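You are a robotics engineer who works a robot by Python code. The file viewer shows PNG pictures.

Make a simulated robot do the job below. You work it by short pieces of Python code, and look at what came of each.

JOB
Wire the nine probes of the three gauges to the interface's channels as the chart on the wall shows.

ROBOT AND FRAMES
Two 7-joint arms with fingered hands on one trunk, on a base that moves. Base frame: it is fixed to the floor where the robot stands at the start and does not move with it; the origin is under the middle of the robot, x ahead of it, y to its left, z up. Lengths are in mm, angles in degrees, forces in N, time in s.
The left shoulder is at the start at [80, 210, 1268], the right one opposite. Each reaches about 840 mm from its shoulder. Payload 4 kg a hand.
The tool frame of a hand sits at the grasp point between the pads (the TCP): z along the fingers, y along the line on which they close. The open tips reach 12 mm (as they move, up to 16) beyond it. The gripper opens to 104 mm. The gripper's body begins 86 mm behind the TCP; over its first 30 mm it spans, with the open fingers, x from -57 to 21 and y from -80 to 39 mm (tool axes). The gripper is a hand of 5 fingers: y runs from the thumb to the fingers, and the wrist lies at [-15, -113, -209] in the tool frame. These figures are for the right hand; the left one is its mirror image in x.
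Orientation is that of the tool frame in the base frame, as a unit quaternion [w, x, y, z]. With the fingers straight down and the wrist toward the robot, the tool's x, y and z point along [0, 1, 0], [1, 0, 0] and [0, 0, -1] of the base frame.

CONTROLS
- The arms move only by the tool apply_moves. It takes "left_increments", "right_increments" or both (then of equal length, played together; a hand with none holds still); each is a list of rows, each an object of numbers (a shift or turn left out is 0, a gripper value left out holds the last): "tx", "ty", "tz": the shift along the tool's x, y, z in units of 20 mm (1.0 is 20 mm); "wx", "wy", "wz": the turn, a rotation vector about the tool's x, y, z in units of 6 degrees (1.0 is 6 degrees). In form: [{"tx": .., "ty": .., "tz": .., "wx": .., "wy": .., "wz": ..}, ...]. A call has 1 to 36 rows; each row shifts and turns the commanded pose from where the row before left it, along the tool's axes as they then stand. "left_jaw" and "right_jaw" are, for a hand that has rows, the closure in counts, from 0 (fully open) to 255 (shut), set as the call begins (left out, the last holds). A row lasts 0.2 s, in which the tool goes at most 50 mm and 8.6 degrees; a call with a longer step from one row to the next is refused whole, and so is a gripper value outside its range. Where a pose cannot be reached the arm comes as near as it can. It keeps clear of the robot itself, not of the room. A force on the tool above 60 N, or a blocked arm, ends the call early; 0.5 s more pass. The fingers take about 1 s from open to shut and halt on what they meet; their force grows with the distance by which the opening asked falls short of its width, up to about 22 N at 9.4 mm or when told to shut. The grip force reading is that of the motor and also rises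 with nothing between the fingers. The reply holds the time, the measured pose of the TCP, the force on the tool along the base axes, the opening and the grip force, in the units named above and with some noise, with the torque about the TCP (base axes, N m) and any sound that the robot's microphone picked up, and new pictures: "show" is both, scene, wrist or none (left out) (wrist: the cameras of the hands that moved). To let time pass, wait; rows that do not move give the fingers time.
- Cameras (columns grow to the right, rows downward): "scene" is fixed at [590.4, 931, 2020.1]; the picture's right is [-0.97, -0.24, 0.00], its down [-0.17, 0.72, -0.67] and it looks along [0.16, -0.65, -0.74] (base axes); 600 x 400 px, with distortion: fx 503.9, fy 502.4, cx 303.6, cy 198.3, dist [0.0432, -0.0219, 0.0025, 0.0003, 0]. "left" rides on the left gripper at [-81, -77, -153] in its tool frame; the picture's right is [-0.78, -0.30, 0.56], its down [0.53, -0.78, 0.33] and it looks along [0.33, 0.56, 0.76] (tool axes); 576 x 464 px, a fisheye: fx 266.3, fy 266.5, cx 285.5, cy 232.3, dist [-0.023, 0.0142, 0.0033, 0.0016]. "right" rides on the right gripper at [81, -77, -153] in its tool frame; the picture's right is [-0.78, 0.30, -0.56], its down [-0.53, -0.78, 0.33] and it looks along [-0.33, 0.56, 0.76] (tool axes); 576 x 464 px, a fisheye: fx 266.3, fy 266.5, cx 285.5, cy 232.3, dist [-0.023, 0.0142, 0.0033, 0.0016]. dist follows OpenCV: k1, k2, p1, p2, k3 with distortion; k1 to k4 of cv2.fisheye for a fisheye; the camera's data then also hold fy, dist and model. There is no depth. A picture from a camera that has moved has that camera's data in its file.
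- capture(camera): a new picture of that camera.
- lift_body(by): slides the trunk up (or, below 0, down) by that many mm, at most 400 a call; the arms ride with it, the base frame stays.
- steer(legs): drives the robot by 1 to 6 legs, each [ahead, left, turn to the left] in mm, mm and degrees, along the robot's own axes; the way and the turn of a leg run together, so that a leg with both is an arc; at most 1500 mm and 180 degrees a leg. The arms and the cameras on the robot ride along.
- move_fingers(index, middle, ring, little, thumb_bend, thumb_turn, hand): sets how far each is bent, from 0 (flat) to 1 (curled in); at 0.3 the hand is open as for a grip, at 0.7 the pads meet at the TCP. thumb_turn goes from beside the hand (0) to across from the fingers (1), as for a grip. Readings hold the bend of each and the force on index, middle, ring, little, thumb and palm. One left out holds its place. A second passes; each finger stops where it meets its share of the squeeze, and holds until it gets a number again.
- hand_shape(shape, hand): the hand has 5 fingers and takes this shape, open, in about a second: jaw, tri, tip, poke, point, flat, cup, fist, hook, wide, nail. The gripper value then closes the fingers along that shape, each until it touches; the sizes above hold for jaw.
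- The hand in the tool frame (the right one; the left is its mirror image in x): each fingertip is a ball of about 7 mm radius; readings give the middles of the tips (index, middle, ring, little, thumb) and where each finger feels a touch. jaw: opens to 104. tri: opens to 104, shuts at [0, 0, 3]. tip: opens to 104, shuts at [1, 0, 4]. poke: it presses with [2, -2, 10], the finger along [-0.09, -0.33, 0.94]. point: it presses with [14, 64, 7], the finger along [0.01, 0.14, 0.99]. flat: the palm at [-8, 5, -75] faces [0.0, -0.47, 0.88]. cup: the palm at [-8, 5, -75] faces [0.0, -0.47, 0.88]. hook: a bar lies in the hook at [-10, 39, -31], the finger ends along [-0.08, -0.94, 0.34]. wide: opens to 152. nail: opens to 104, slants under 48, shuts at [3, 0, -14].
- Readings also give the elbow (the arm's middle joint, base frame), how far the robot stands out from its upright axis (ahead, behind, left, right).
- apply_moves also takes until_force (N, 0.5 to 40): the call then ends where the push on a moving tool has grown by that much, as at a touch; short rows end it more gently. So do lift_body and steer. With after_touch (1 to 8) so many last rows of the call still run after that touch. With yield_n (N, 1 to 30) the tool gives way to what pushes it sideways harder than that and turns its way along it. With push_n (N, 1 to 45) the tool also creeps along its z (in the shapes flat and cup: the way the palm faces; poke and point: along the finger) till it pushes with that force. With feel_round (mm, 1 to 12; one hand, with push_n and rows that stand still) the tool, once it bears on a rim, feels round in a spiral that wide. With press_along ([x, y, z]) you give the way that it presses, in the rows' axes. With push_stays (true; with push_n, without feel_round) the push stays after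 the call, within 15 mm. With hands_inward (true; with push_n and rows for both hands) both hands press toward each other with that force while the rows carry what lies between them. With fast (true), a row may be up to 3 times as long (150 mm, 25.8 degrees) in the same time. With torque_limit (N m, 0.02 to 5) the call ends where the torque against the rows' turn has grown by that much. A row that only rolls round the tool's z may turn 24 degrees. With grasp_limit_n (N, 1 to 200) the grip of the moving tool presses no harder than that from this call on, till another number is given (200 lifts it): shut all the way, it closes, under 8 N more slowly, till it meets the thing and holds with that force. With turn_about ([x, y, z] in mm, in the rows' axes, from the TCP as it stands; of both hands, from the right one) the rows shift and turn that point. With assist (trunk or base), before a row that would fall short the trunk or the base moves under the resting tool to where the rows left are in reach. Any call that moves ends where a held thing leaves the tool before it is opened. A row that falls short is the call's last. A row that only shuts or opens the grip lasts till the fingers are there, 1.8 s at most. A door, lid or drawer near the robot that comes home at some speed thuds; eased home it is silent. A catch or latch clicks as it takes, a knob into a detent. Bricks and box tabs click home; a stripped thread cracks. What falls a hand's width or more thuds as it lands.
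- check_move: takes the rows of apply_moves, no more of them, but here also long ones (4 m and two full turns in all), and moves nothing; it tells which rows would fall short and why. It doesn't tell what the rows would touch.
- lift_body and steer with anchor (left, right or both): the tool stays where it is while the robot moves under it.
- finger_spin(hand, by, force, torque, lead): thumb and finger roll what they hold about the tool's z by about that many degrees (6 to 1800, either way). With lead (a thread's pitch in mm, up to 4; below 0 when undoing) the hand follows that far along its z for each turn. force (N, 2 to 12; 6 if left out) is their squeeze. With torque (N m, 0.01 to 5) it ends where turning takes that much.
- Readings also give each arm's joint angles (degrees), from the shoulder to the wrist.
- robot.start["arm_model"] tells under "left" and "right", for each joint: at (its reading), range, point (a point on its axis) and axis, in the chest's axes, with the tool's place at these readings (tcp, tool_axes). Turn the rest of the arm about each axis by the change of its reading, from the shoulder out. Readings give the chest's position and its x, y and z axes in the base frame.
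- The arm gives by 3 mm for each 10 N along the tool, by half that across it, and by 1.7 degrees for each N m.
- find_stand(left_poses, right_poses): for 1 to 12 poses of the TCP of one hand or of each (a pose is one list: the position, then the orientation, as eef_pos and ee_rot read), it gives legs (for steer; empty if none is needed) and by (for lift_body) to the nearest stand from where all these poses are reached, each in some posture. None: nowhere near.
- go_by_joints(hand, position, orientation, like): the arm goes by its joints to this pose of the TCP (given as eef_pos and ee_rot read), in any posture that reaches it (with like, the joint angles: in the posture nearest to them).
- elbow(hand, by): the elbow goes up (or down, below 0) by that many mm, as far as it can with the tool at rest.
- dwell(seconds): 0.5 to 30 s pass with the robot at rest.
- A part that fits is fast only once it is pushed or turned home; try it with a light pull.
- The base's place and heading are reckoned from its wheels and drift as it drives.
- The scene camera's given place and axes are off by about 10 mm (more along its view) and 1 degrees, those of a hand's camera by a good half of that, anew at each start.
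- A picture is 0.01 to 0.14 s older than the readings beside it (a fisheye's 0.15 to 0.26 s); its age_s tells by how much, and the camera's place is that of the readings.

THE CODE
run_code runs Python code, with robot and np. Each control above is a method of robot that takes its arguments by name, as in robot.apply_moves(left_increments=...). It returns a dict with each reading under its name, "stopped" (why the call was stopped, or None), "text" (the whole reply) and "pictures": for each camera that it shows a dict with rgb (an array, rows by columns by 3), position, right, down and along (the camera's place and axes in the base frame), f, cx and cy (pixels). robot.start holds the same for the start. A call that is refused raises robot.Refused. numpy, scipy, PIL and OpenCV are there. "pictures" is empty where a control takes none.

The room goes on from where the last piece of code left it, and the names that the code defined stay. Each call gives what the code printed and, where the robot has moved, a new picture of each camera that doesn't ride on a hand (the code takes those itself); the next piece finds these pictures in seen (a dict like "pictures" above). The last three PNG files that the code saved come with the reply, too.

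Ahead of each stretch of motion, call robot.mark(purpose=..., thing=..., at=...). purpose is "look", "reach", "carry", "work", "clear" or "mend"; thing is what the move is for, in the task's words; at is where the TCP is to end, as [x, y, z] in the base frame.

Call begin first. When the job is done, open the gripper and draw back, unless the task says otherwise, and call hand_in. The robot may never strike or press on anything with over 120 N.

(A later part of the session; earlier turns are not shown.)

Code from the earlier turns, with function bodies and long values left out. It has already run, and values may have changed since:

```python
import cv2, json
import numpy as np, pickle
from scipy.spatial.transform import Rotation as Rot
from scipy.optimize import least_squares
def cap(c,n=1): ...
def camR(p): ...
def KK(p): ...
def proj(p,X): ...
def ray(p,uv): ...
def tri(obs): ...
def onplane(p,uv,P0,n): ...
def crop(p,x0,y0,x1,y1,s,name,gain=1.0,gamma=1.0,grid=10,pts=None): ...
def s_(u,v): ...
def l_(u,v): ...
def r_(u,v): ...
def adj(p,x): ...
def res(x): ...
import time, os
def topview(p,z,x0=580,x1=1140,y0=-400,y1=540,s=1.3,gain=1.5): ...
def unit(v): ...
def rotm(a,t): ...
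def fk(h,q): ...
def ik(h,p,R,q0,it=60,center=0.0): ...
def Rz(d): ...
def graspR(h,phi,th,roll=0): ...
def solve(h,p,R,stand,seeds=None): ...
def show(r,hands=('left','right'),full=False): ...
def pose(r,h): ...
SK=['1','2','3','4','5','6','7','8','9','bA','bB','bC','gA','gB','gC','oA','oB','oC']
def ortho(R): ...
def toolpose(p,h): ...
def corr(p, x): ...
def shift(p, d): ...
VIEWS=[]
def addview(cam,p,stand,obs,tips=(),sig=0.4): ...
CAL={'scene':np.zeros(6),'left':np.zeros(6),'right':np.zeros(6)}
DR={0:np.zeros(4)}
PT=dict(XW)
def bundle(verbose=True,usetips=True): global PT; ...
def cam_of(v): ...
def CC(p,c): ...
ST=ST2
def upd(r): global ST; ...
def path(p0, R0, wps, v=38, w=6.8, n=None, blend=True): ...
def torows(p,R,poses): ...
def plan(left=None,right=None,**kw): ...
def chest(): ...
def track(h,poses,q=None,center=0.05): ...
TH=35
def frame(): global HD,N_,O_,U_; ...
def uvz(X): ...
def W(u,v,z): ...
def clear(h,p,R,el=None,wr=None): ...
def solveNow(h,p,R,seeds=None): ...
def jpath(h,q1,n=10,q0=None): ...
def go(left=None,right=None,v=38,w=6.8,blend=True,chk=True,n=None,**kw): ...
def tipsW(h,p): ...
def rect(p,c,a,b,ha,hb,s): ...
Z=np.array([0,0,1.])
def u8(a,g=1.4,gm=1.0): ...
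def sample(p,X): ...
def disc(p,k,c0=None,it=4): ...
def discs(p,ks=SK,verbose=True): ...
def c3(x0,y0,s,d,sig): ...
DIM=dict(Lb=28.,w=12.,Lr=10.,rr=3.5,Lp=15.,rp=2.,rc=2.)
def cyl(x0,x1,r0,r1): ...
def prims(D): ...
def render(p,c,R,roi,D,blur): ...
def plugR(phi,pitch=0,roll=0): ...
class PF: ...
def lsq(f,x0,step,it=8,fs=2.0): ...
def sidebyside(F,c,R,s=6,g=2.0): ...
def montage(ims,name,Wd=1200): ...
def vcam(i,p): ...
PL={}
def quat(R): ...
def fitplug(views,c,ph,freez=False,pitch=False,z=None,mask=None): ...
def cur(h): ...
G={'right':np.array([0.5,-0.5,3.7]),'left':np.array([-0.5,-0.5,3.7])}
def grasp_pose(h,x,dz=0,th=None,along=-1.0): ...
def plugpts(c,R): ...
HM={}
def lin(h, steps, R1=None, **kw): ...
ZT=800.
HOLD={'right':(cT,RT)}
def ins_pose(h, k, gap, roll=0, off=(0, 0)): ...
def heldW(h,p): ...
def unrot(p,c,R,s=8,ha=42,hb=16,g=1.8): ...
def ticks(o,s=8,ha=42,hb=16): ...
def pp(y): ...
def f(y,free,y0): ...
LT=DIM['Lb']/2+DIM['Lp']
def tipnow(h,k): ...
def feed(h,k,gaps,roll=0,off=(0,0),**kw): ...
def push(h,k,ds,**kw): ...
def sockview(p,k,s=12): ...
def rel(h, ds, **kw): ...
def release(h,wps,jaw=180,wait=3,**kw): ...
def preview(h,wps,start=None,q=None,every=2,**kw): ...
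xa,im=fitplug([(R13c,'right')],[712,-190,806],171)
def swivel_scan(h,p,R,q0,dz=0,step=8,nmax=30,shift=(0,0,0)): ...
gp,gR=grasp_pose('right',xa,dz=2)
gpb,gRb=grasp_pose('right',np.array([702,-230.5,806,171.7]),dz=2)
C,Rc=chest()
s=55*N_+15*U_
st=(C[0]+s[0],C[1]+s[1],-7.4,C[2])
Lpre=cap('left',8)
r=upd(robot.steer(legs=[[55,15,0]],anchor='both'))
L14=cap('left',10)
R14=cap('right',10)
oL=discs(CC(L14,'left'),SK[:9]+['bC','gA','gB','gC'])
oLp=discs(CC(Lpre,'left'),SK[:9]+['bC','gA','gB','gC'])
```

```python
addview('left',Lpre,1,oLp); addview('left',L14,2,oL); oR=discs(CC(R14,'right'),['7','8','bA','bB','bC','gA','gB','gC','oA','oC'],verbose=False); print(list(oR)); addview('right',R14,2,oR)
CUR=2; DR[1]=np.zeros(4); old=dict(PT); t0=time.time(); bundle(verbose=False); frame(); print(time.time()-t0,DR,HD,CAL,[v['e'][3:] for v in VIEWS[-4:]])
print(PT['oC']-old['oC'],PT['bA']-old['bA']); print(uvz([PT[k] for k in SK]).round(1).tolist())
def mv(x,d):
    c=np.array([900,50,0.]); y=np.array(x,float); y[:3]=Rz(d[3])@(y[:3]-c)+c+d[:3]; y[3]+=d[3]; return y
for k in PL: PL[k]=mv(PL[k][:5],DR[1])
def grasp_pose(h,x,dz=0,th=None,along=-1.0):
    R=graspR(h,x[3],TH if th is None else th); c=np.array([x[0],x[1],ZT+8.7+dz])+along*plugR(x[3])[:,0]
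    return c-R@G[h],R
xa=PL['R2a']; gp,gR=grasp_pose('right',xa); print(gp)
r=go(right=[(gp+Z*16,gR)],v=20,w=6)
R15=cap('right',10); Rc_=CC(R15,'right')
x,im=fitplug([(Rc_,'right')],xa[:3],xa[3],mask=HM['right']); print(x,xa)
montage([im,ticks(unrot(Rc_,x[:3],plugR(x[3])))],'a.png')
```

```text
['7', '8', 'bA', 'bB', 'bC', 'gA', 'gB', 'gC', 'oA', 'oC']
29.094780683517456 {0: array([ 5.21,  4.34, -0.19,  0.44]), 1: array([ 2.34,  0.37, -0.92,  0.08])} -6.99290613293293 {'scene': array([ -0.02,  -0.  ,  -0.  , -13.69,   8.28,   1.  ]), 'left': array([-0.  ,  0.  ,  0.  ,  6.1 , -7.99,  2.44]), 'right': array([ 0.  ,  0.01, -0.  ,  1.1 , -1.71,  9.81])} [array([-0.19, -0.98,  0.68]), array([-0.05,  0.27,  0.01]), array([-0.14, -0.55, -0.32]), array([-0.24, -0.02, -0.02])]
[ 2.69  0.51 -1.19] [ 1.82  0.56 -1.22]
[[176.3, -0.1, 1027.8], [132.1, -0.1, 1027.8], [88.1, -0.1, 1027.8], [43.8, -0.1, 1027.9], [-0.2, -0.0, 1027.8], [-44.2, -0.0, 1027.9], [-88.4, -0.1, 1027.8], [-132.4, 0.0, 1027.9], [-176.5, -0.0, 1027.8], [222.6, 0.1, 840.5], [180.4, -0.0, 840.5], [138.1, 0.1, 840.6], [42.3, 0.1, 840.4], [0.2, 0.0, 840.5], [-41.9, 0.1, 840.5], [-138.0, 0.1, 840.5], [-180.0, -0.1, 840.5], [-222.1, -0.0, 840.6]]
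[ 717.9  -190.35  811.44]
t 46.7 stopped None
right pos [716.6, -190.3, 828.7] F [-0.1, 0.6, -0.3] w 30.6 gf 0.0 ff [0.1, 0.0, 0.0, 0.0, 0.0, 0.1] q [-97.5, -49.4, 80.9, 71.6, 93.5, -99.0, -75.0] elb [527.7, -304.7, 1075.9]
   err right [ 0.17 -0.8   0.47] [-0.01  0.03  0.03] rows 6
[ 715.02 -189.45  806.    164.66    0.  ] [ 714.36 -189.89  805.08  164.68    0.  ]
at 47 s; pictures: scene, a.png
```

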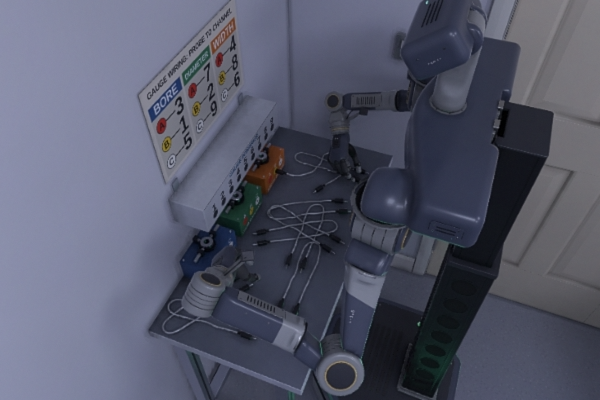

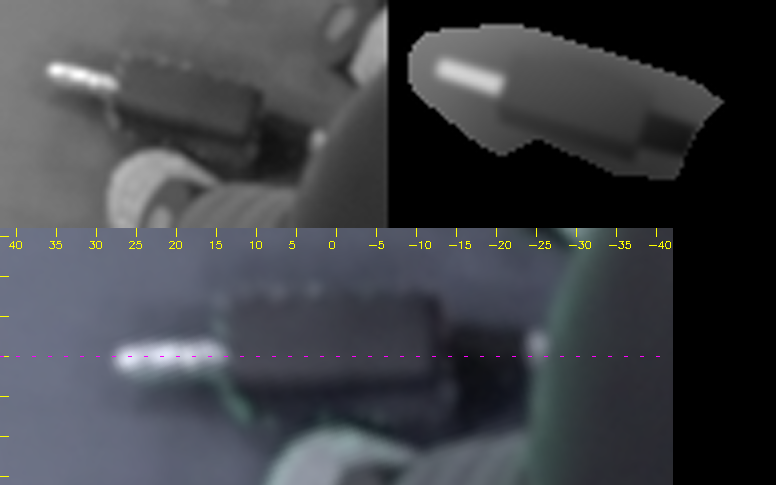

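```python
ZT=799.; ZP=805.
def pick(h,x,along=-1.0,th=None,uf=2.5):
    gp,gR=grasp_pose(h,x,along=along,th=th); p,R=cur(h); d0=p[2]-gp[2]
    ds=[d for d in (24,19,14,9,5,2.5,1.2,0,-1,-2,-3,-4) if d<d0-2.5]
    r=lin(h,[gp+Z*d for d in ds],gR,until_force=uf)
    z=cur(h)[0][2]
    if z-gp[2]>2.5: print('stopped high',z-gp[2]); return None
    r=upd(robot.apply_moves(**{h+'_increments':[{}]*7,h+'_jaw':255})); show(r,[h],full=True); print('   touch',r.get(h+'_touch'),'tcp',cur(h)[0]); return r
r=pick('right',x)
R16=cap('right',10); Rc_=CC(R16,'right')
montage([ticks(unrot(Rc_,x[:3]*[1,1,0]+[0,0,ZP],plugR(x[3]),s=12),12)],'a.png')
```

```text
t 48.4 stopped stopped in row 6 (right hand): the force on the tool changed by as much as was asked; the commanded pose now lies on the row's line, as far along as the tool got
right pos [717.4, -189.0, 812.6] F [0.7, 0.1, 0.9] w 31.2 gf 0.0 ff [0.0, 0.1, 0.0, 0.0, 1.1, 0.0] q [-98.4, -48.2, 80.5, 69.2, 92.6, -97.6, -76.6] elb [531.7, -301.3, 1070.9]
   tcp [ 717.05 -189.64  812.22] last aim [ 718.56 -189.9   806.44]
t 51.0 stopped None
right pos [717.0, -189.4, 812.9] F [0.1, 0.1, -0.1] w 6.3 gf 21.9 ff [21.7, 0.0, 0.0, 0.1, 21.7, 0.0] q [-98.3, -48.3, 80.5, 69.2, 92.6, -97.7, -76.7] elb [529.3, -301.7, 1071.8]
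   bend [0.67, 1.0, 1.0, 1.0, 0.66, 1.0] tips [[1.6, 8.6, 3.1], [-9.0, -3.4, -57.5], [-24.9, -5.9, -64.6], [-37.4, -5.7, -69.5], [0.2, -12.3, 3.0]]
   touch [[0.3, 5.8, 3.8], None, None, None, [0.2, -7.0, 3.9]] tcp [ 716.45 -190.24  813.86]
at 51 s; pictures: scene, a.png
```

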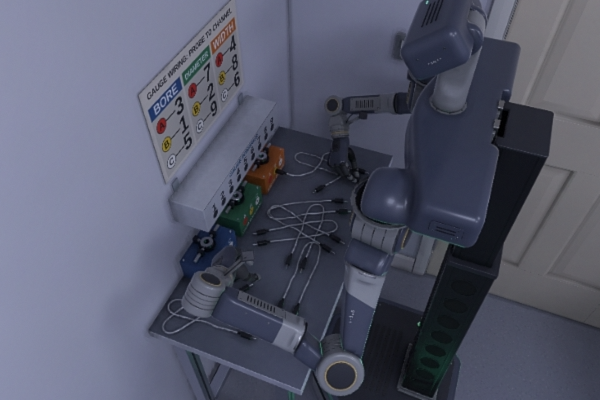

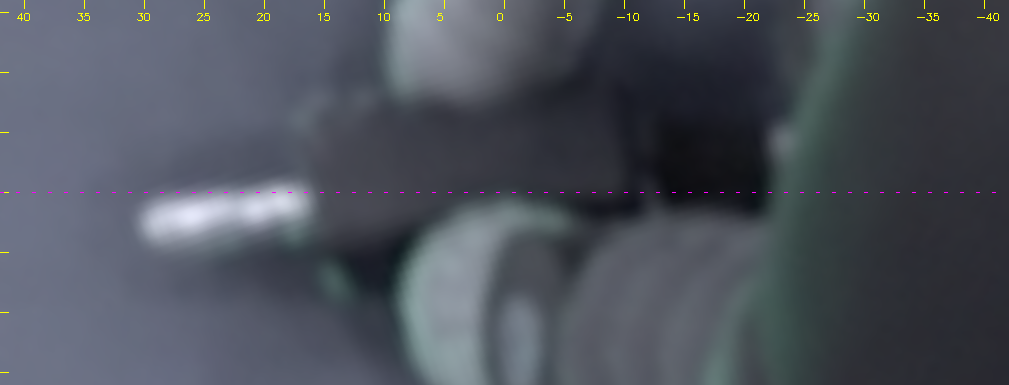

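```python
ZT=800.; ZP=806.
def sethold(h,p,c,R): tp,tR=toolpose(p,h); HOLD[h]=(tR.T@(c-tp),tR.T@R); print('hold',HOLD[h][0],HOLD[h][1][:,0])
def fromview(c,R,tip,rear):
    # tip, rear: (along, across) read in an unrot picture made about (c,R)
    t=np.array([tip[0],tip[1],0.]); r_=np.array([rear[0],rear[1],0.]); d=unit(t-r_); mid=(t+r_)/2-d*(LT-DIM['Lb']/2-DIM['Lr'])/2
    return c+R@mid,R@Rz(np.degrees(np.arctan2(d[1],d[0])))
c,R=fromview(x[:3]*[1,1,0]+[0,0,ZP],plugR(x[3]),(30,2.9),(-22.5,-3.8)); c[2]+=0.7; sethold('right',R16,c,R)
tp,tR=cur('right'); ip,iR=ins_pose('right','oC',14)
wps=[(tp+Z*25,tR),(W(-265,205,872),graspR('right',115,TH)),(W(-240,120,875),graspR('right',40,TH)),(ip-N_*15+Z*10,iR),(ip,iR)]
preview('right',wps,every=3,w=7.2)
robot.mark(purpose='carry',thing='plug to width gauge probe C',at=ins_pose('right','oC',-13.7)[0].tolist())
r=go(right=wps,w=7.2)
R17=cap('right',12); R17c=CC(R17,'right'); L17=cap('left',12); L17c=CC(L17,'left'); c,R=heldW('right',R17)
def sideview(p,c,R,s=8): return ticks(u8(rect(p,c,-R[:,0],-R[:,2],42,16,s),1.8,0.8),s)
montage([ticks(unrot(R17c,c,R,s=12),12),sideview(L17c,c,R,12)],'a.png')
crop(R17,0,64,576,464,2,'b.png',gain=1.6,gamma=0.8,grid=20); crop(L17,290,80,470,200,6,'c.png',gain=1.6,gamma=0.8)
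oR=discs(R17c,['oA','oC','gC'])
```

```text
hold [-1.16  1.06  7.94] [ 0.81 -0.13  0.57]
[-271.  244.  833.] [ -98.  -49.   82.   72.   93. -100.  -74.] 0.0 [ 525. -307. 1074.] (37, 'table', 5)
[-270.  236.  860.] [-86. -48.  85.  79.  95. -97. -61.] 0.0 [ 481. -293. 1067.] (61, 'rwall', 14)
[-267.  215.  870.] [-75. -44.  86.  86.  93. -89. -48.] 0.0 [ 446. -263. 1052.] (51, 'rwall', 14)
[-263.  194.  873.] [-61. -37.  82.  93.  86. -80. -35.] 0.0 [ 418. -215. 1031.] (63, 'switch', 14)
[-256.  171.  874.] [-42. -30.  70. 103.  73. -70. -21.] 0.0 [ 403. -151. 1012.] (78, 'table', 5)
[-248.  145.  875.] [-22. -28.  48. 112.  56. -55.   0.] 0.0 [ 390. -102. 1010.] (79, 'table', 5)
[-240.  121.  875.] [ -5. -27.  23. 117.  21. -44.  34.] 0.0 [ 390.  -65. 1009.] (79, 'table', 5)
[-232.  102.  873.] [ 14. -24.  -7. 117. -22. -47.  75.] 0.0 [ 411.  -29. 1002.] (77, 'table', 5)
[-225.   82.  866.] [ 23. -15. -31. 108. -49. -67. 109.] 0.0 [457. -38. 982.] (70, 'table', 5)
[-221.   44.  848.] [ 23.   1. -42.  93. -47. -85. 129.] 0.0 [530. -85. 967.] (33, 'iface', 15)
every row is in reach
t 57.1 stopped None
right pos [922.5, -162.2, 849.5] F [-0.6, 0.3, -0.2] w 6.2 gf 22.2 ff [20.8, 0.0, 0.1, 0.1, 20.9, 0.0] q [13.5, 0.3, -32.7, 94.1, -48.3, -84.4, 128.8] elb [526.3, -82.3, 966.4]
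   err right [-0.34  2.34  1.6 ] [-0.27 -0.05  0.05] rows 28
oA [ 1.1   0.   -6.92] R 13.2 res 0.08 n 48 True
oC [-2.72  0.   -6.76] R 13.4 res 0.23 n 47 True
at 57 s; pictures: scene, a.png, b.png, c.png
```

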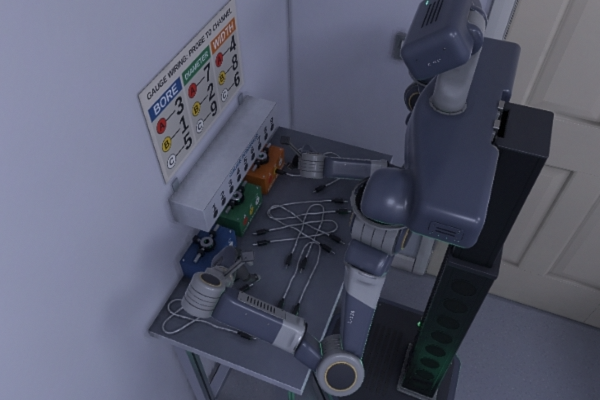

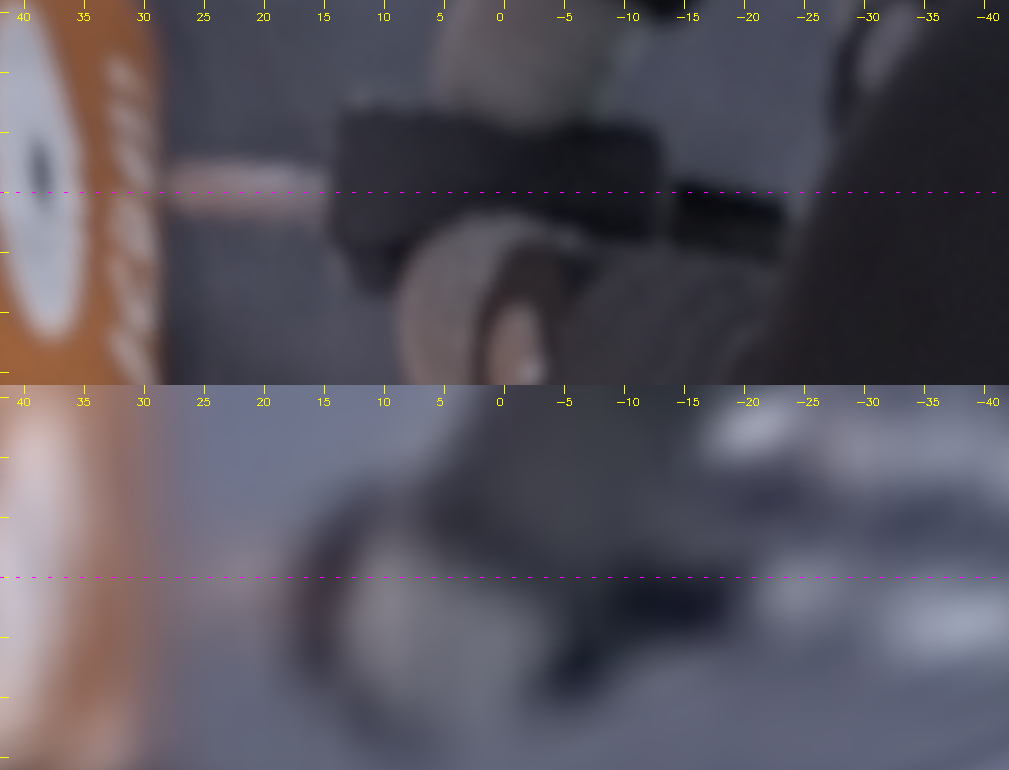

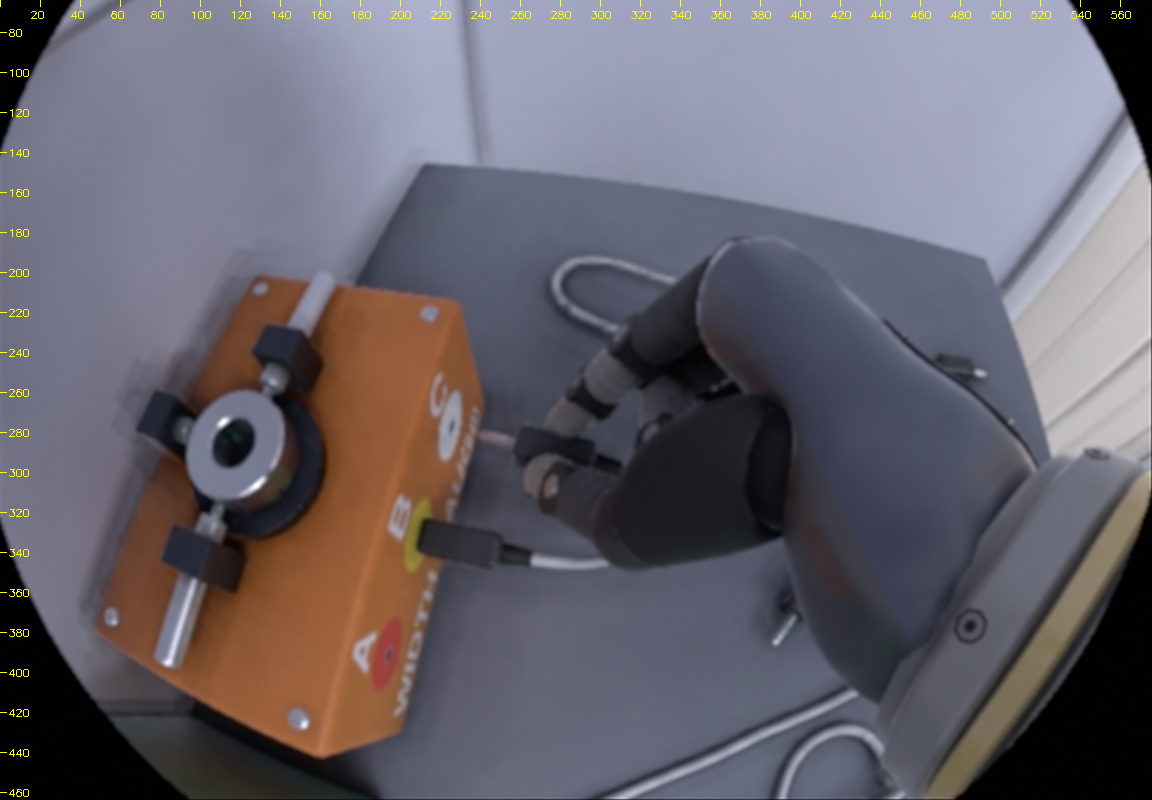

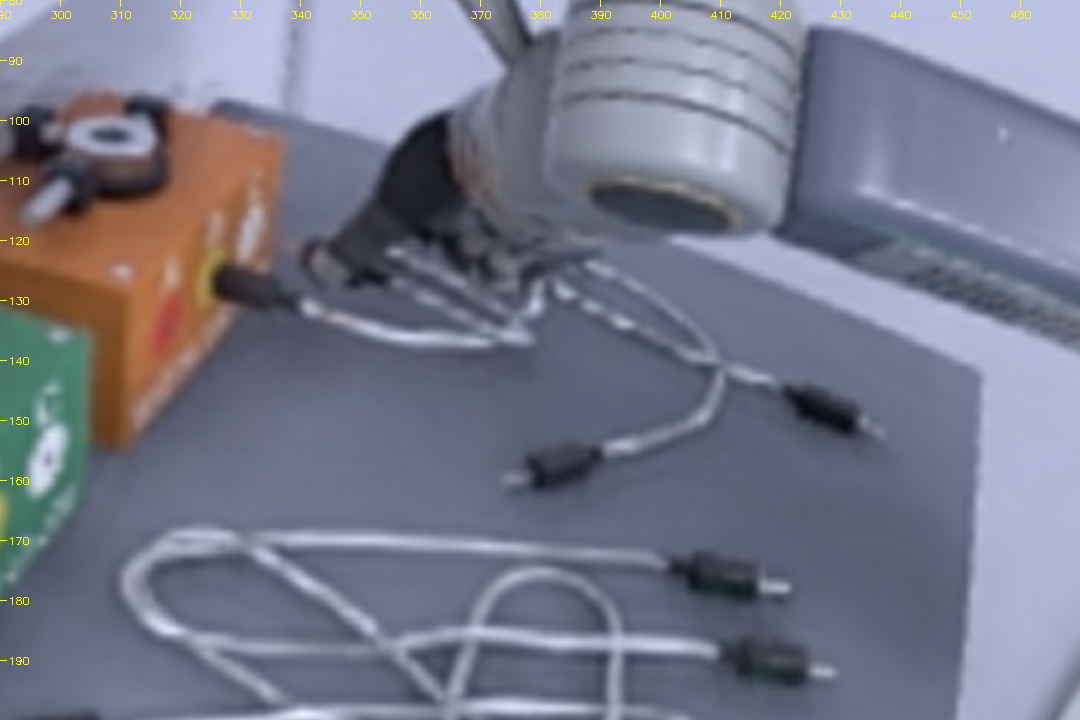

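```python
def local(p,obs,sig=2.0):
    ks=list(obs); X=np.array([PT[k] for k in ks]); O=np.array([obs[k] for k in ks])
    s=least_squares(lambda t:np.r_[((proj(p,X+t)-O[:,:2])/O[:,2:]).ravel(),t/sig],np.zeros(3),loss='soft_l1'); 
    print('local shift n,u,z',s.x@np.array([N_,U_,Z]).T,'res',(s.fun[:-3].reshape(-1,2)*O[:,2:]).round(2).ravel()); return s.x
def fithold(h,p,mask,free=(0,1,3),y0=None):
    c,R=heldW(h,p['src']); rgb=p['rgb']; sat=(rgb.max(2)-rgb.min(2))>0.33*rgb.max(2)
    y=np.zeros(6) if y0 is None else np.array(y0,float); st=np.array([.4,.4,.6,1,2,2]); free=list(free)
    for extra,fs in ((0.8,5),(0,2)):
        F=PF(p,h,c+R@y[:3],R@plugR(*y[3:]),mask=mask|(sat&(rgb.max(2)>45)),margin=5)
        def f(z):
            w=y.copy(); w[free]=z; return F.res(c+R@w[:3],R@plugR(*w[3:]),extra=extra)
        y[free]=lsq(f,y[free],st[free],it=10,fs=fs)
    print('hold change',y); return c+R@y[:3],R@plugR(*y[3:])
def view(h,n=12):
    p=cap(h,n); q=CC(p,h); q['src']=p; return q
R17c['src']=R17
sh=local(R17c,oR)
m=np.zeros((464,576),np.uint8); cv2.fillPoly(m,[np.array([(259,305),(262,296),(270,290),(281,290),(290,295),(296,299),(308,301),(313,295),(316,285),(322,268),(300,274),(294,283),(278,282),(271,277),(274,266),(290,236),(315,205),(360,180),(576,180),(576,464),(440,464),(395,345),(320,356),(266,328)])],1); HM['rightC']=m>0
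c,R=fithold('right',R17c,HM['rightC'],y0=[0,1.3,0,-3.5,0,0])
montage([ticks(unrot(R17c,c,R,s=12),12)],'a.png')
```

```text
local shift n,u,z [-2.44  0.64  0.92] res [-0.02 -0.04  0.01  0.04]
hold change [-0.    1.51  0.   -4.74  0.    0.  ]
at 57 s; pictures: a.png
```

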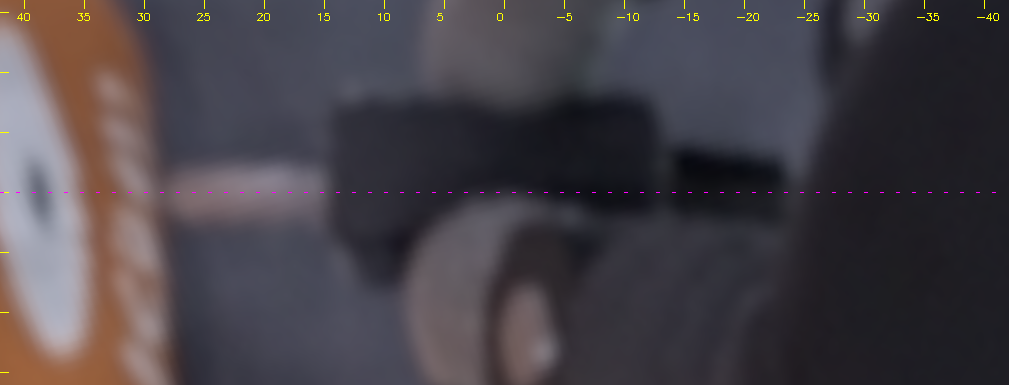

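```python
sethold('right',R17,c,R)
SH=np.zeros(3)
def ins_pose(h,k,gap,roll=0,off=(0,0)):
    cT,RT=HOLD[h]; Rp=rotm(N_,np.radians(roll)*(1 if h=='right' else -1))@plugR(HD); R=Rp@RT.T
    c=PT[k]+SH+off[0]*U_+off[1]*Z-N_*(gap+LT); return c-R@cT,R
def tipnow(h,k):
    tp,tR=cur(h); cT,RT=HOLD[h]; t=tp+tR@(cT+RT[:,0]*LT); return uvz(t)[0]-uvz(PT[k]+SH)[0]
def sockview(p,k,s=12): return ticks(unrot(p,PT[k]+SH-N_*DIM['Lb']/2,plugR(HD),s=s,g=2.2),s)
SH=sh; print(tipnow('right','oC'))
robot.mark(purpose='work',thing='push the plug into width gauge probe C',at=ins_pose('right','oC',-13.7)[0].tolist())
r=feed('right','oC',[9,6,3.5,1.5,0,-1.5,-3,-4.5],until_force=3)
p=view('right',8); montage([sockview(p,'oC')],'a.png')
```

```text
hold [-1.32 -0.43  7.83] [ 0.82 -0.04  0.57]
[ 0.91 12.26  0.73]
t 59.5 stopped stopped in row 8 (right hand): the force on the tool changed by as much as was asked; the commanded pose now lies on the row's line, as far along as the tool got
right pos [934.3, -167.1, 845.9] F [-1.5, -0.2, 0.1] w 6.3 gf 22.2 ff [21.3, 0.0, 0.1, 0.1, 20.9, 0.0] q [14.7, 0.6, -31.1, 93.8, -46.3, -78.9, 123.7] elb [529.3, -83.3, 967.1]
   tcp [ 935.65 -167.15  846.29] last aim [ 936.78 -167.88  848.66]
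   tip (u,gap,z) [ 0.56 -3.27 -2.44] F n,u,z [-1.46 -0.38  0.1 ] []
at 60 s; pictures: scene, a.png
```

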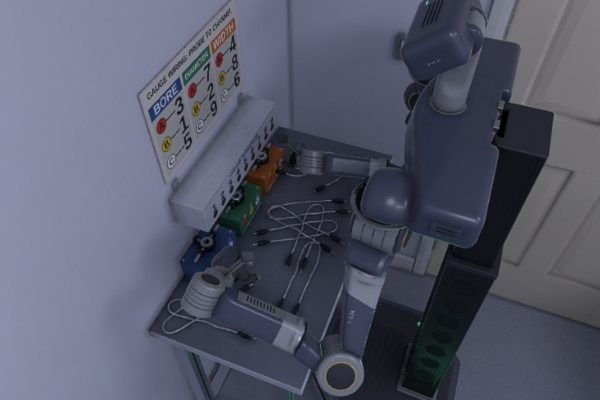

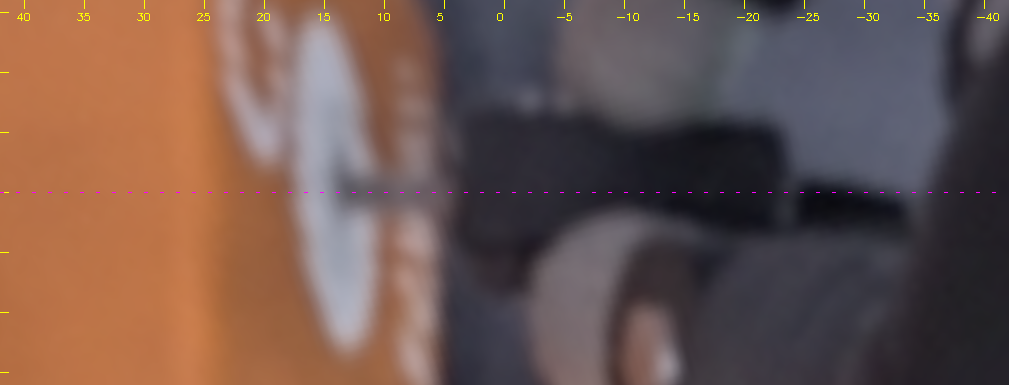

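```python
def home(h,k,dz=0,du=0,uf=18,trav=28,pull=7):
    sg=1 if h=='right' else -1; n=int(trav/2)
    ds=[(2,(du/2 if i<2 else 0)+sg*0.14,(dz/2 if i<2 else 0)+0.05) for i in range(n)]+[(-pull/2,0,0),(-pull/2,0,0),(0,0,0),(0,0,0)]
    r=rel(h,ds,until_force=uf,after_touch=4); print('   tip',tipnow(h,k),r.get(h+'_mean force')); return r
r=home('right','oC',dz=1.5,du=-0.5)
p=view('right',8); montage([sockview(p,'oC')],'a.png')
```

```text
t 63.6 stopped None
right pos [946.7, -169.4, 847.4] F [4.7, -3.6, -0.5] w 6.4 gf 22.5 ff [23.0, 0.0, 0.1, 0.0, 20.7, 0.0] q [14.3, 2.4, -30.9, 92.5, -45.7, -78.6, 123.8] elb [535.5, -85.4, 967.7]
   F n,u,z [ 5.1 -3.  -0.5] tcp [-221.16   18.3   848.5 ] ['heard: snap']
   tip [  0.8  -14.61   0.05] [4.19, -2.86, -0.56]
at 64 s; pictures: scene, a.png
```

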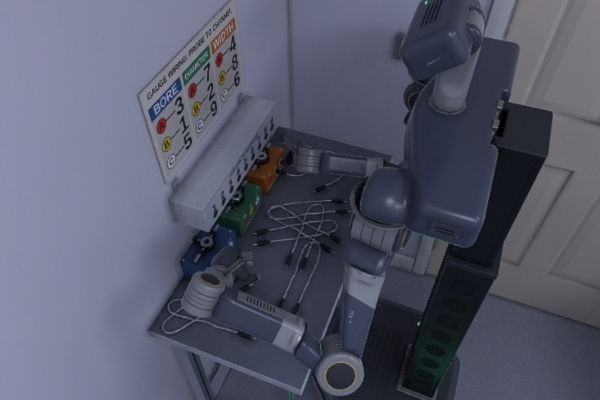

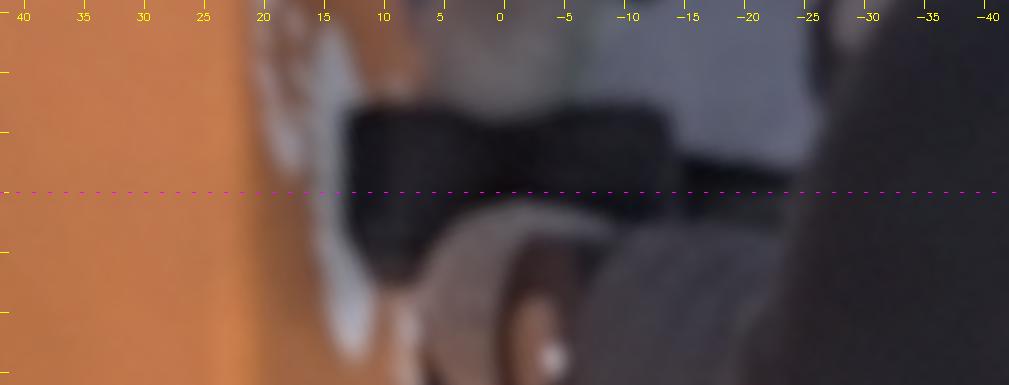

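```python
PL['M5b']=np.array([747.5,-85.3,806,-174.3,0]); gp,gR=grasp_pose('right',PL['M5b']); tp,tR=cur('right')
wps=[(tp-N_*8+Z*28,tR),(W(-210,120,905),graspR('right',40,TH)),(W(-180,200,885),graspR('right',125,TH)),(gp+Z*20,gR)]
q=preview('right',wps,w=7.5,every=2)
for mar,q_,el,wr in swivel_scan('right',gp,gR,q,0,nmax=8)[::2]: print(round(mar),q_.round(),uvz(el)[0].round(),clear('right',gp+Z*60,gR,el,wr))
```

```text
[-221.   23.  868.] [ 13.   3. -31.  95. -45. -82. 122.] 0.0 [539. -87. 969.] (20, 'iface', 15)
[-220.   46.  889.] [ 17.  -7. -28. 107. -43. -71. 105.] 0.0 [492. -64. 973.] (56, 'gauges', 0)
[-217.   77.  899.] [ 20. -18. -19. 117. -30. -56.  81.] 0.0 [443. -33. 990.] (83, 'gauges', 0)
[-213.  106.  904.] [ 16. -25.  -5. 123.  -5. -49.  53.] 0.0 [ 412.  -22. 1005.] (106, 'gauges', 0)
[-208.  127.  905.] [  8. -27.  11. 124.  22. -51.  26.] 0.0 [ 399.  -33. 1009.] (109, 'table', 5)
[-203.  144.  904.] [  2. -25.  25. 121.  43. -60.   5.] 0.0 [ 405.  -46. 1005.] (108, 'table', 5)
[-198.  160.  901.] [ -3. -20.  35. 117.  54. -73. -11.] 0.0 [425. -57. 994.] (105, 'table', 5)
[-193.  174.  897.] [ -8. -14.  44. 112.  57. -88. -24.] 0.0 [457. -65. 981.] (101, 'table', 5)
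[-188.  186.  893.] [ -13.   -6.   52.  106.   55. -102.  -35.] 0.0 [500. -67. 972.] (97, 'table', 5)
[-182.  196.  888.] [ -70.   -6.  104.  100.   56. -109.  -42.] 0.1 [515. -93. 970.] (92, 'table', 5)
[-177.  204.  881.] [-81. -26.  93.  94.  76. -99. -41.] 0.0 [ 487. -198.  999.] (85, 'table', 5)
[-173.  211.  871.] [-93. -36.  89.  89.  85. -96. -48.] 0.0 [ 511. -252. 1026.] (75, 'table', 5)
[-169.  217.  858.] [-104.  -41.   87.   83.   89.  -96.  -56.] 0.0 [ 549. -277. 1044.] (62, 'table', 5)
[-166.  219.  850.] [-105.  -27.   99.   81.   72. -113.  -61.] 33.6 [ 542. -215. 1001.] (54, 'table', 5)
[-164.  221.  842.] [-105.  -64.   27.   81.  149.  -58.  -43.] 282.0 [ 572. -354. 1153.] (21, 'switch', 17)
[-162.  222.  835.] [-105.  -64.    9.   78.  162.  -50.  -43.] 390.2 [ 578. -354. 1155.] (20, 'switch', 17)
[-162.  223.  831.] [ -33.   48.  124.   81.  -75. -113. -125.] 195.4 [ 745.   37. 1077.] (18, 'iface', 14)
every row is in reach
-12 [ -37.   34.   80.   70.  -28. -127. -123.] [ -68.  309. 1018.] (18, 'iface', 14)
-9 [ -38.   39.   88.   70.  -39. -124. -129.] [ -50.  291. 1036.] (18, 'iface', 14)
-5 [ -37.   45.   96.   70.  -50. -120. -134.] [ -37.  271. 1058.] (18, 'iface', 14)
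0 [ -36.   51.  104.   70.  -61. -115. -138.] [ -28.  249. 1083.] (18, 'iface', 14)
6 [ -33.   57.  112.   70.  -71. -109. -140.] [ -26.  225. 1112.] (18, 'iface', 14)
12 [ -30.   63.  120.   70.  -81. -103. -142.] [ -31.  202. 1141.] (18, 'iface', 14)
19 [ -26.   68.  128.   70.  -91.  -96. -143.] [ -44.  180. 1171.] (18, 'iface', 14)
11 [ -21.   73.  136.   70. -101.  -90. -142.] [ -64.  161. 1198.] (18, 'iface', 14)
3 [ -16.   78.  144.   70. -110.  -83. -140.] [ -91.  146. 1222.] (18, 'iface', 14)
at 64 s; pictures: scene
```

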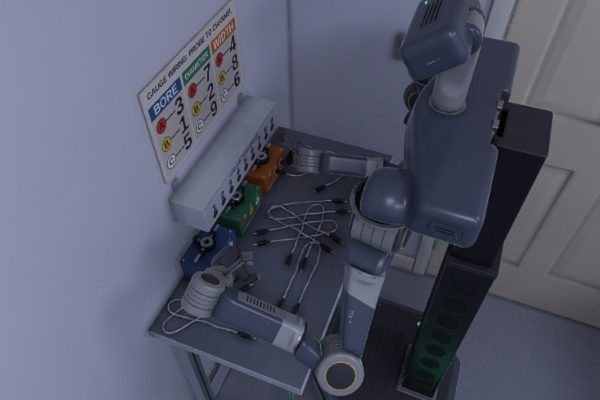

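```python
gp,gR=grasp_pose('left',PL['M5b'])
wl=[(W(40,210,930),graspR('left',-155,TH)),(gp+Z*45,gR),(gp+Z*20,gR)]
q=preview('left',wl,every=3)
HOLD['left']=(HOLD['right'][0]*[-1,1,1],np.diag([-1,1,1])@HOLD['right'][1]@np.diag([1,-1,1])); print(HOLD['left'])
ip,iR=ins_pose('left','oA',14,roll=28); print()
q=preview('left',[(gp+Z*25,gR),(W(-140,195,872),graspR('left',-120,TH)),(W(-135,120,875),graspR('left',-50,TH,18)),(ip-N_*15+Z*8,iR),(ip,iR)],start=(gp,gR),q=q,every=3)
print(); wr=[(tp-N_*8+Z*28,tR),(W(-310,170,930),graspR('right',40,TH))]; preview('right',wr,every=3)
```

```text
[261. 153. 995.] [  82.   41.  -68.   98.   90. -100.  -22.] 0.0 [ 630.  526. 1037.] (90, 'iface', 2)
[164. 184. 968.] [ 83.  32. -82. 108.  82. -93. -17.] 0.0 [ 618.  497. 1015.] (96, 'iface', 7)
[ 63. 207. 937.] [ 72.  29. -94. 109.  73. -81. -12.] 0.0 [ 642.  479. 1008.] (107, 'iface', 14)
[-58. 218. 907.] [ 35.  29. -82.  96.  68. -69.  -7.] 0.0 [ 715.  421. 1005.] (92, 'iface', 14)
[-158.  223.  868.] [  0.  37. -69.  72.  77. -59. -13.] 0.0 [ 775.  335. 1026.] (71, 'iface', 14)
[-163.  223.  831.] [ -5.  36. -65.  64.  79. -58. -22.] 0.0 [ 766.  321. 1020.] (35, 'table', 5)
left hand would fall short: row 11, 12, 13 (row 11: the arm would meet the other arm; short by 39.0 mm and 3.0 degrees; the last pose is in reach with the trunk moved by 50.0 mm; with assist the robot looks for a place from which the rows are in reach)
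(array([ 1.32, -0.43,  7.83]), array([[-0.82, -0.04, -0.57],
       [-0.04,  1.  , -0.  ],
       [ 0.57,  0.02, -0.82]]))

[-163.  223.  831.] [ -5.  35. -64.  63.  78. -58. -22.] 0.0 [ 763.  320. 1019.] (35, 'table', 5)
[-158.  219.  857.] [  5.  25. -65.  80.  58. -55.  -0.] 0.0 [718. 351. 994.] (61, 'table', 5)
[-146.  208.  868.] [ 11.  11. -63.  92.  33. -53.  18.] 0.0 [646. 360. 973.] (72, 'table', 5)
[-140.  194.  872.] [  8.   2. -59.  98.   8. -50.  41.] 0.0 [596. 356. 969.] (76, 'table', 5)
[-138.  177.  874.] [  0.   4. -59.  98. -10. -55.  75.] 0.0 [609. 355. 970.] (74, 'table', 5)
[-137.  156.  874.] [-12.  11. -55.  95. -19. -68. 104.] 0.0 [646. 339. 973.] (73, 'table', 5)
[-136.  133.  875.] [-26.  19. -45.  88. -20. -81. 125.] 0.0 [675. 305. 981.] (73, 'table', 4)
[-135.  112.  874.] [-39.  25. -33.  80. -20. -90. 142.] 0.0 [682. 266. 990.] (71, 'table', 4)
[-134.   93.  869.] [-50.  30. -19.  70. -23. -94. 157.] 0.0 [ 675.  230. 1000.] (64, 'table', 4)
[-134.   62.  855.] [-65.  38.  12.  55. -37. -90. 167.] 0.0 [ 646.  175. 1021.] (50, 'table', 4)
[-134.   47.  848.] [-64.  40.  14.  51. -39. -87. 166.] 0.0 [ 649.  168. 1027.] (42, 'table', 4)

[-221.   22.  866.] [ 13.   3. -31.  95. -45. -81. 122.] 0.0 [539. -87. 969.] (20, 'iface', 15)
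[-232.   60.  905.] [ 20. -11. -24. 114. -38. -66.  94.] 0.0 [473. -50. 978.] (75, 'gauges', 0)
[-267.  115.  925.] [ 22. -23.   1. 126.   3. -54.  46.] 0.0 [ 428.  -12. 1000.] (129, 'table', 5)
[-310.  170.  930.] [ 20. -22.  30. 124.  43. -67.   7.] 0.0 [437. -11. 996.] (134, 'table', 5)
every row is in reach
at 64 s; pictures: scene
```

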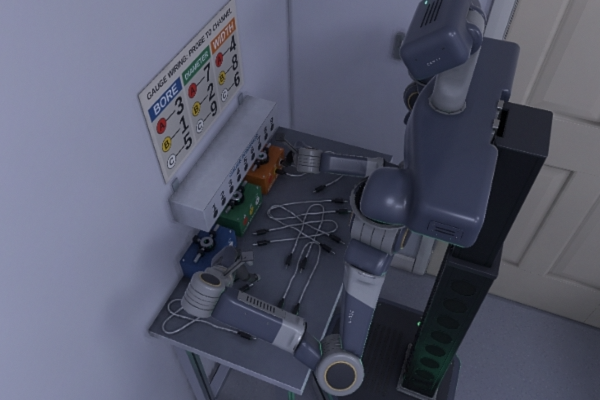

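```python
def go2(left=None,right=None,wait={},v=38,w=7.2,**kw):
    Wp={h:x for h,x in (('left',left),('right',right)) if x}; S_={h:cur(h) for h in Wp}
    Ps={h:path(*S_[h],Wp[h],v=v,w=w) for h in Wp}; rows={h:[{}]*wait.get(h,0)+torows(*S_[h],Ps[h]) for h in Wp}
    N=max(len(x) for x in rows.values()); inc={h+'_increments':rows[h]+[{}]*(N-len(rows[h])) for h in Wp}
    t=robot.check_move(**inc)['text']
    if not t.startswith('every row is in reach'): print(t); raise RuntimeError('not in reach')
    r=upd(robot.apply_moves(**inc,**kw)); show(r,list(Wp)); t=r['text']; print('   ',t[t.find('chest axes'):].split('\n')[1:],'rows',N)
    for h in Wp:
        p,R=cur(h); print('   err',h,p-Ps[h][-1][0],np.degrees(Rot.from_matrix(R@Ps[h][-1][1].T).as_rotvec()))
    return r
robot.mark(purpose='reach',thing='first plug of the lead for width probe A',at=gp.tolist())
tp,tR=cur('right'); wr=[(tp-N_*8+Z*28,tR),(W(-330,170,930),graspR('right',40,TH))]
r=go2(left=wl,right=wr,wait={'right':3,'left':5},right_jaw=180)
pL=view('left'); pR=view('right')
m=HM['right'].astype(np.uint8); m=cv2.warpAffine(m,np.array([[-1,0,559.],[0,1,6]]),(576,464)); HM['left']=m>0
x,im=fitplug([(pL,'left')],PL['M5b'][:3],PL['M5b'][3],mask=HM['left']); print(x)
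q_=dict(pL); q_['rgb']=pL['rgb']*np.where(HM['left'],0.7,1)[...,None]
montage([im,ticks(unrot(pL,x[:3],plugR(x[3]))),crop(q_,200,230,360,370,4,None,gain=1.5,pts=proj(pL,tipsW('left',pL['src'])))],'a.png')
crop(pR,0,64,576,464,2,'b.png',gain=1.6,gamma=0.8,grid=20); crop(pL,0,0,576,464,2,'c.png',gain=1.4,gamma=0.8,grid=20)
```

```text
t 70.4 stopped None
left pos [750.7, -85.7, 832.0] F [-0.1, 0.4, 0.5] w 27.2 gf 0.1 ff [0.0, 0.0, 0.0, 0.1, 0.0, 0.1] q [-3.9, 35.7, -66.7, 64.9, 78.7, -57.2, -20.9] elb [767.8, 326.8, 1023.0]
right pos [779.3, -256.0, 928.2] F [0.2, 0.5, 0.6] w 32.5 gf 0.0 ff [0.0, 0.0, 0.0, 0.0, 0.0, 0.0] q [21.5, -17.7, 34.2, 122.2, 45.0, -72.3, 3.3] elb [457.2, -15.9, 986.3]
    [] rows 20
   err left [-0.82  0.16  0.63] [-0.11  0.04  0.16]
   err right [-3.77  0.95 -0.22] [ 0.42  0.37 -0.21]
[ 748.27  -83.26  806.   -169.79    0.  ]
at 70 s; pictures: scene, a.png, b.png, c.png
```

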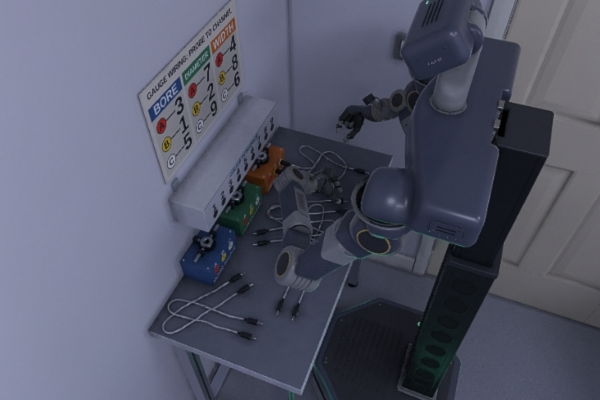

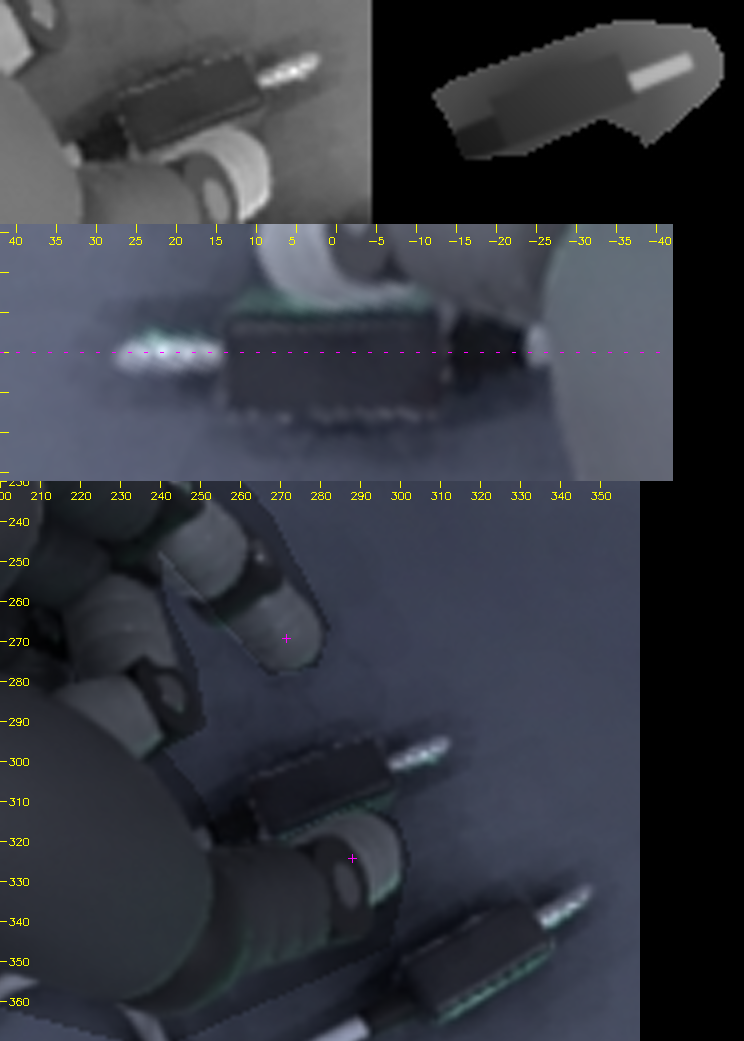

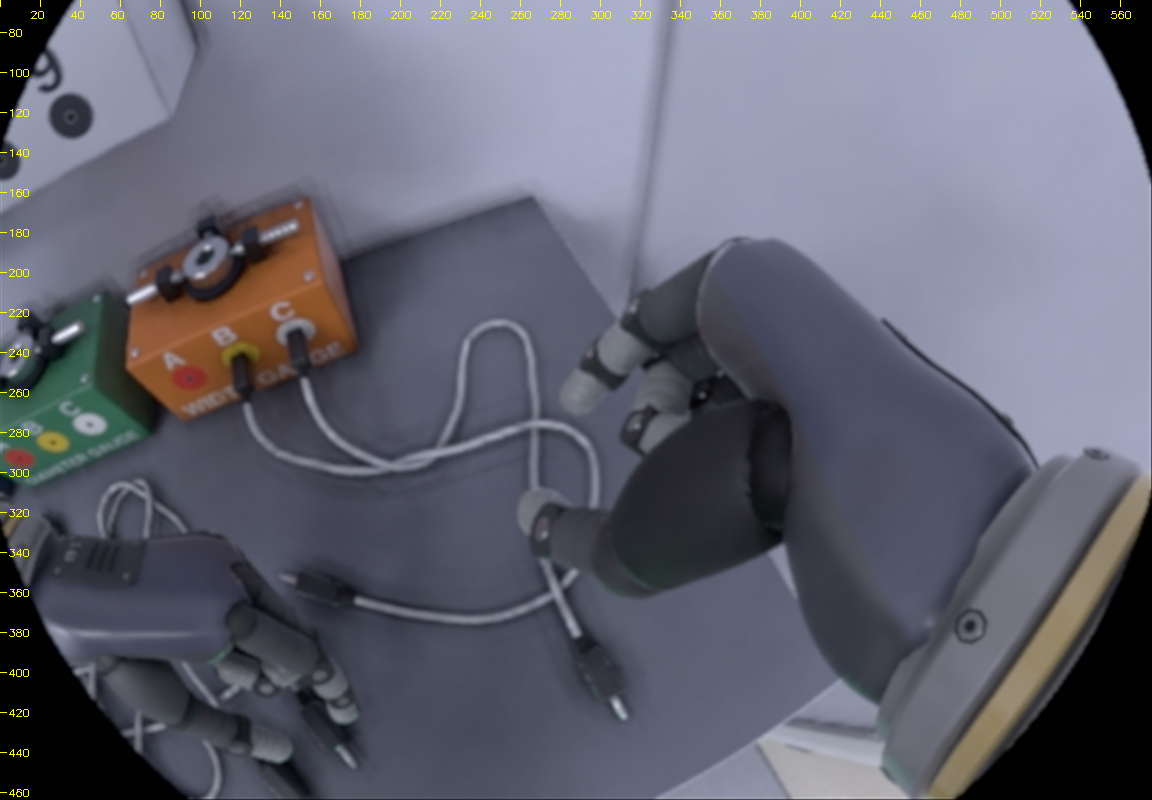

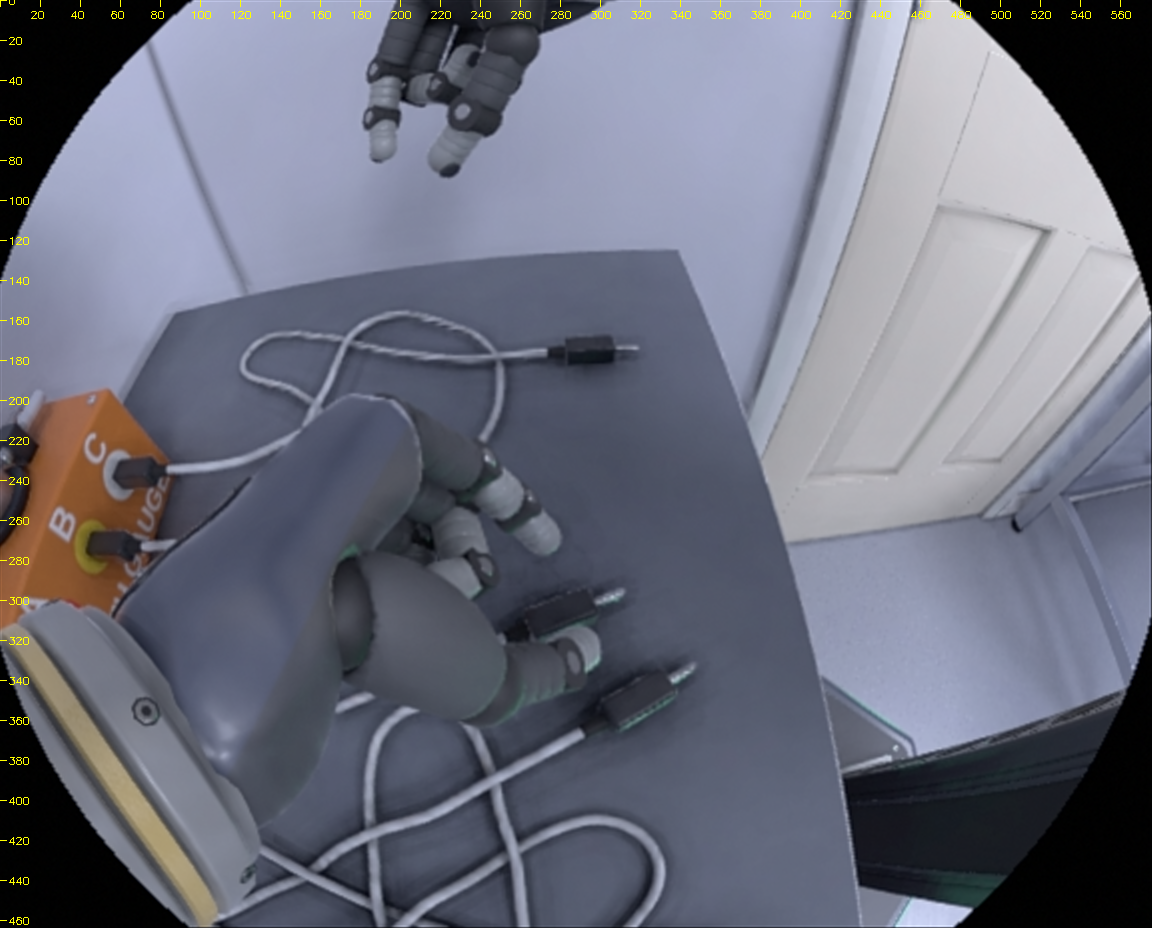

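```python
x[3]=-169.5
r=pick('left',x)
pL=view('left'); pR=view('right')
c0=x[:3].copy(); R0_=plugR(x[3])
montage([ticks(unrot(pL,c0,R0_,s=12),12),crop(pL,200,240,340,350,6,None,gain=1.6)],'a.png')
```

```text
t 72.5 stopped stopped in row 8 (left hand): the force on the tool changed by as much as was asked; the commanded pose now lies on the row's line, as far along as the tool got
left pos [752.2, -82.8, 812.0] F [0.6, 0.2, 0.3] w 30.5 gf 0.0 ff [0.0, 0.1, 0.0, 0.0, 0.1, 0.1] q [-1.6, 32.9, -68.6, 64.6, 77.0, -52.9, -20.0] elb [759.3, 334.1, 1012.8]
   tcp [751.07 -82.41 812.92] last aim [751.83 -83.11 807.44]
t 74.8 stopped None
left pos [752.3, -82.7, 812.0] F [-0.2, -0.9, 0.5] w 6.6 gf 10.1 ff [9.6, 0.0, 0.1, 0.1, 9.6, 0.0] q [-1.6, 32.9, -68.6, 64.7, 77.0, -52.9, -20.0] elb [759.3, 334.1, 1012.8]
   bend [0.68, 1.0, 1.0, 1.0, 0.66, 1.0] tips [[-0.9, 9.3, 4.4], [7.6, -3.1, -57.6], [24.5, -6.3, -65.2], [37.2, -5.9, -69.7], [-0.9, -13.9, 3.9]]
   touch [[-1.1, 5.2, 4.2], None, None, None, [-0.4, -7.8, 2.0]] tcp [751.07 -82.33 812.93]
at 75 s; pictures: scene, a.png
```

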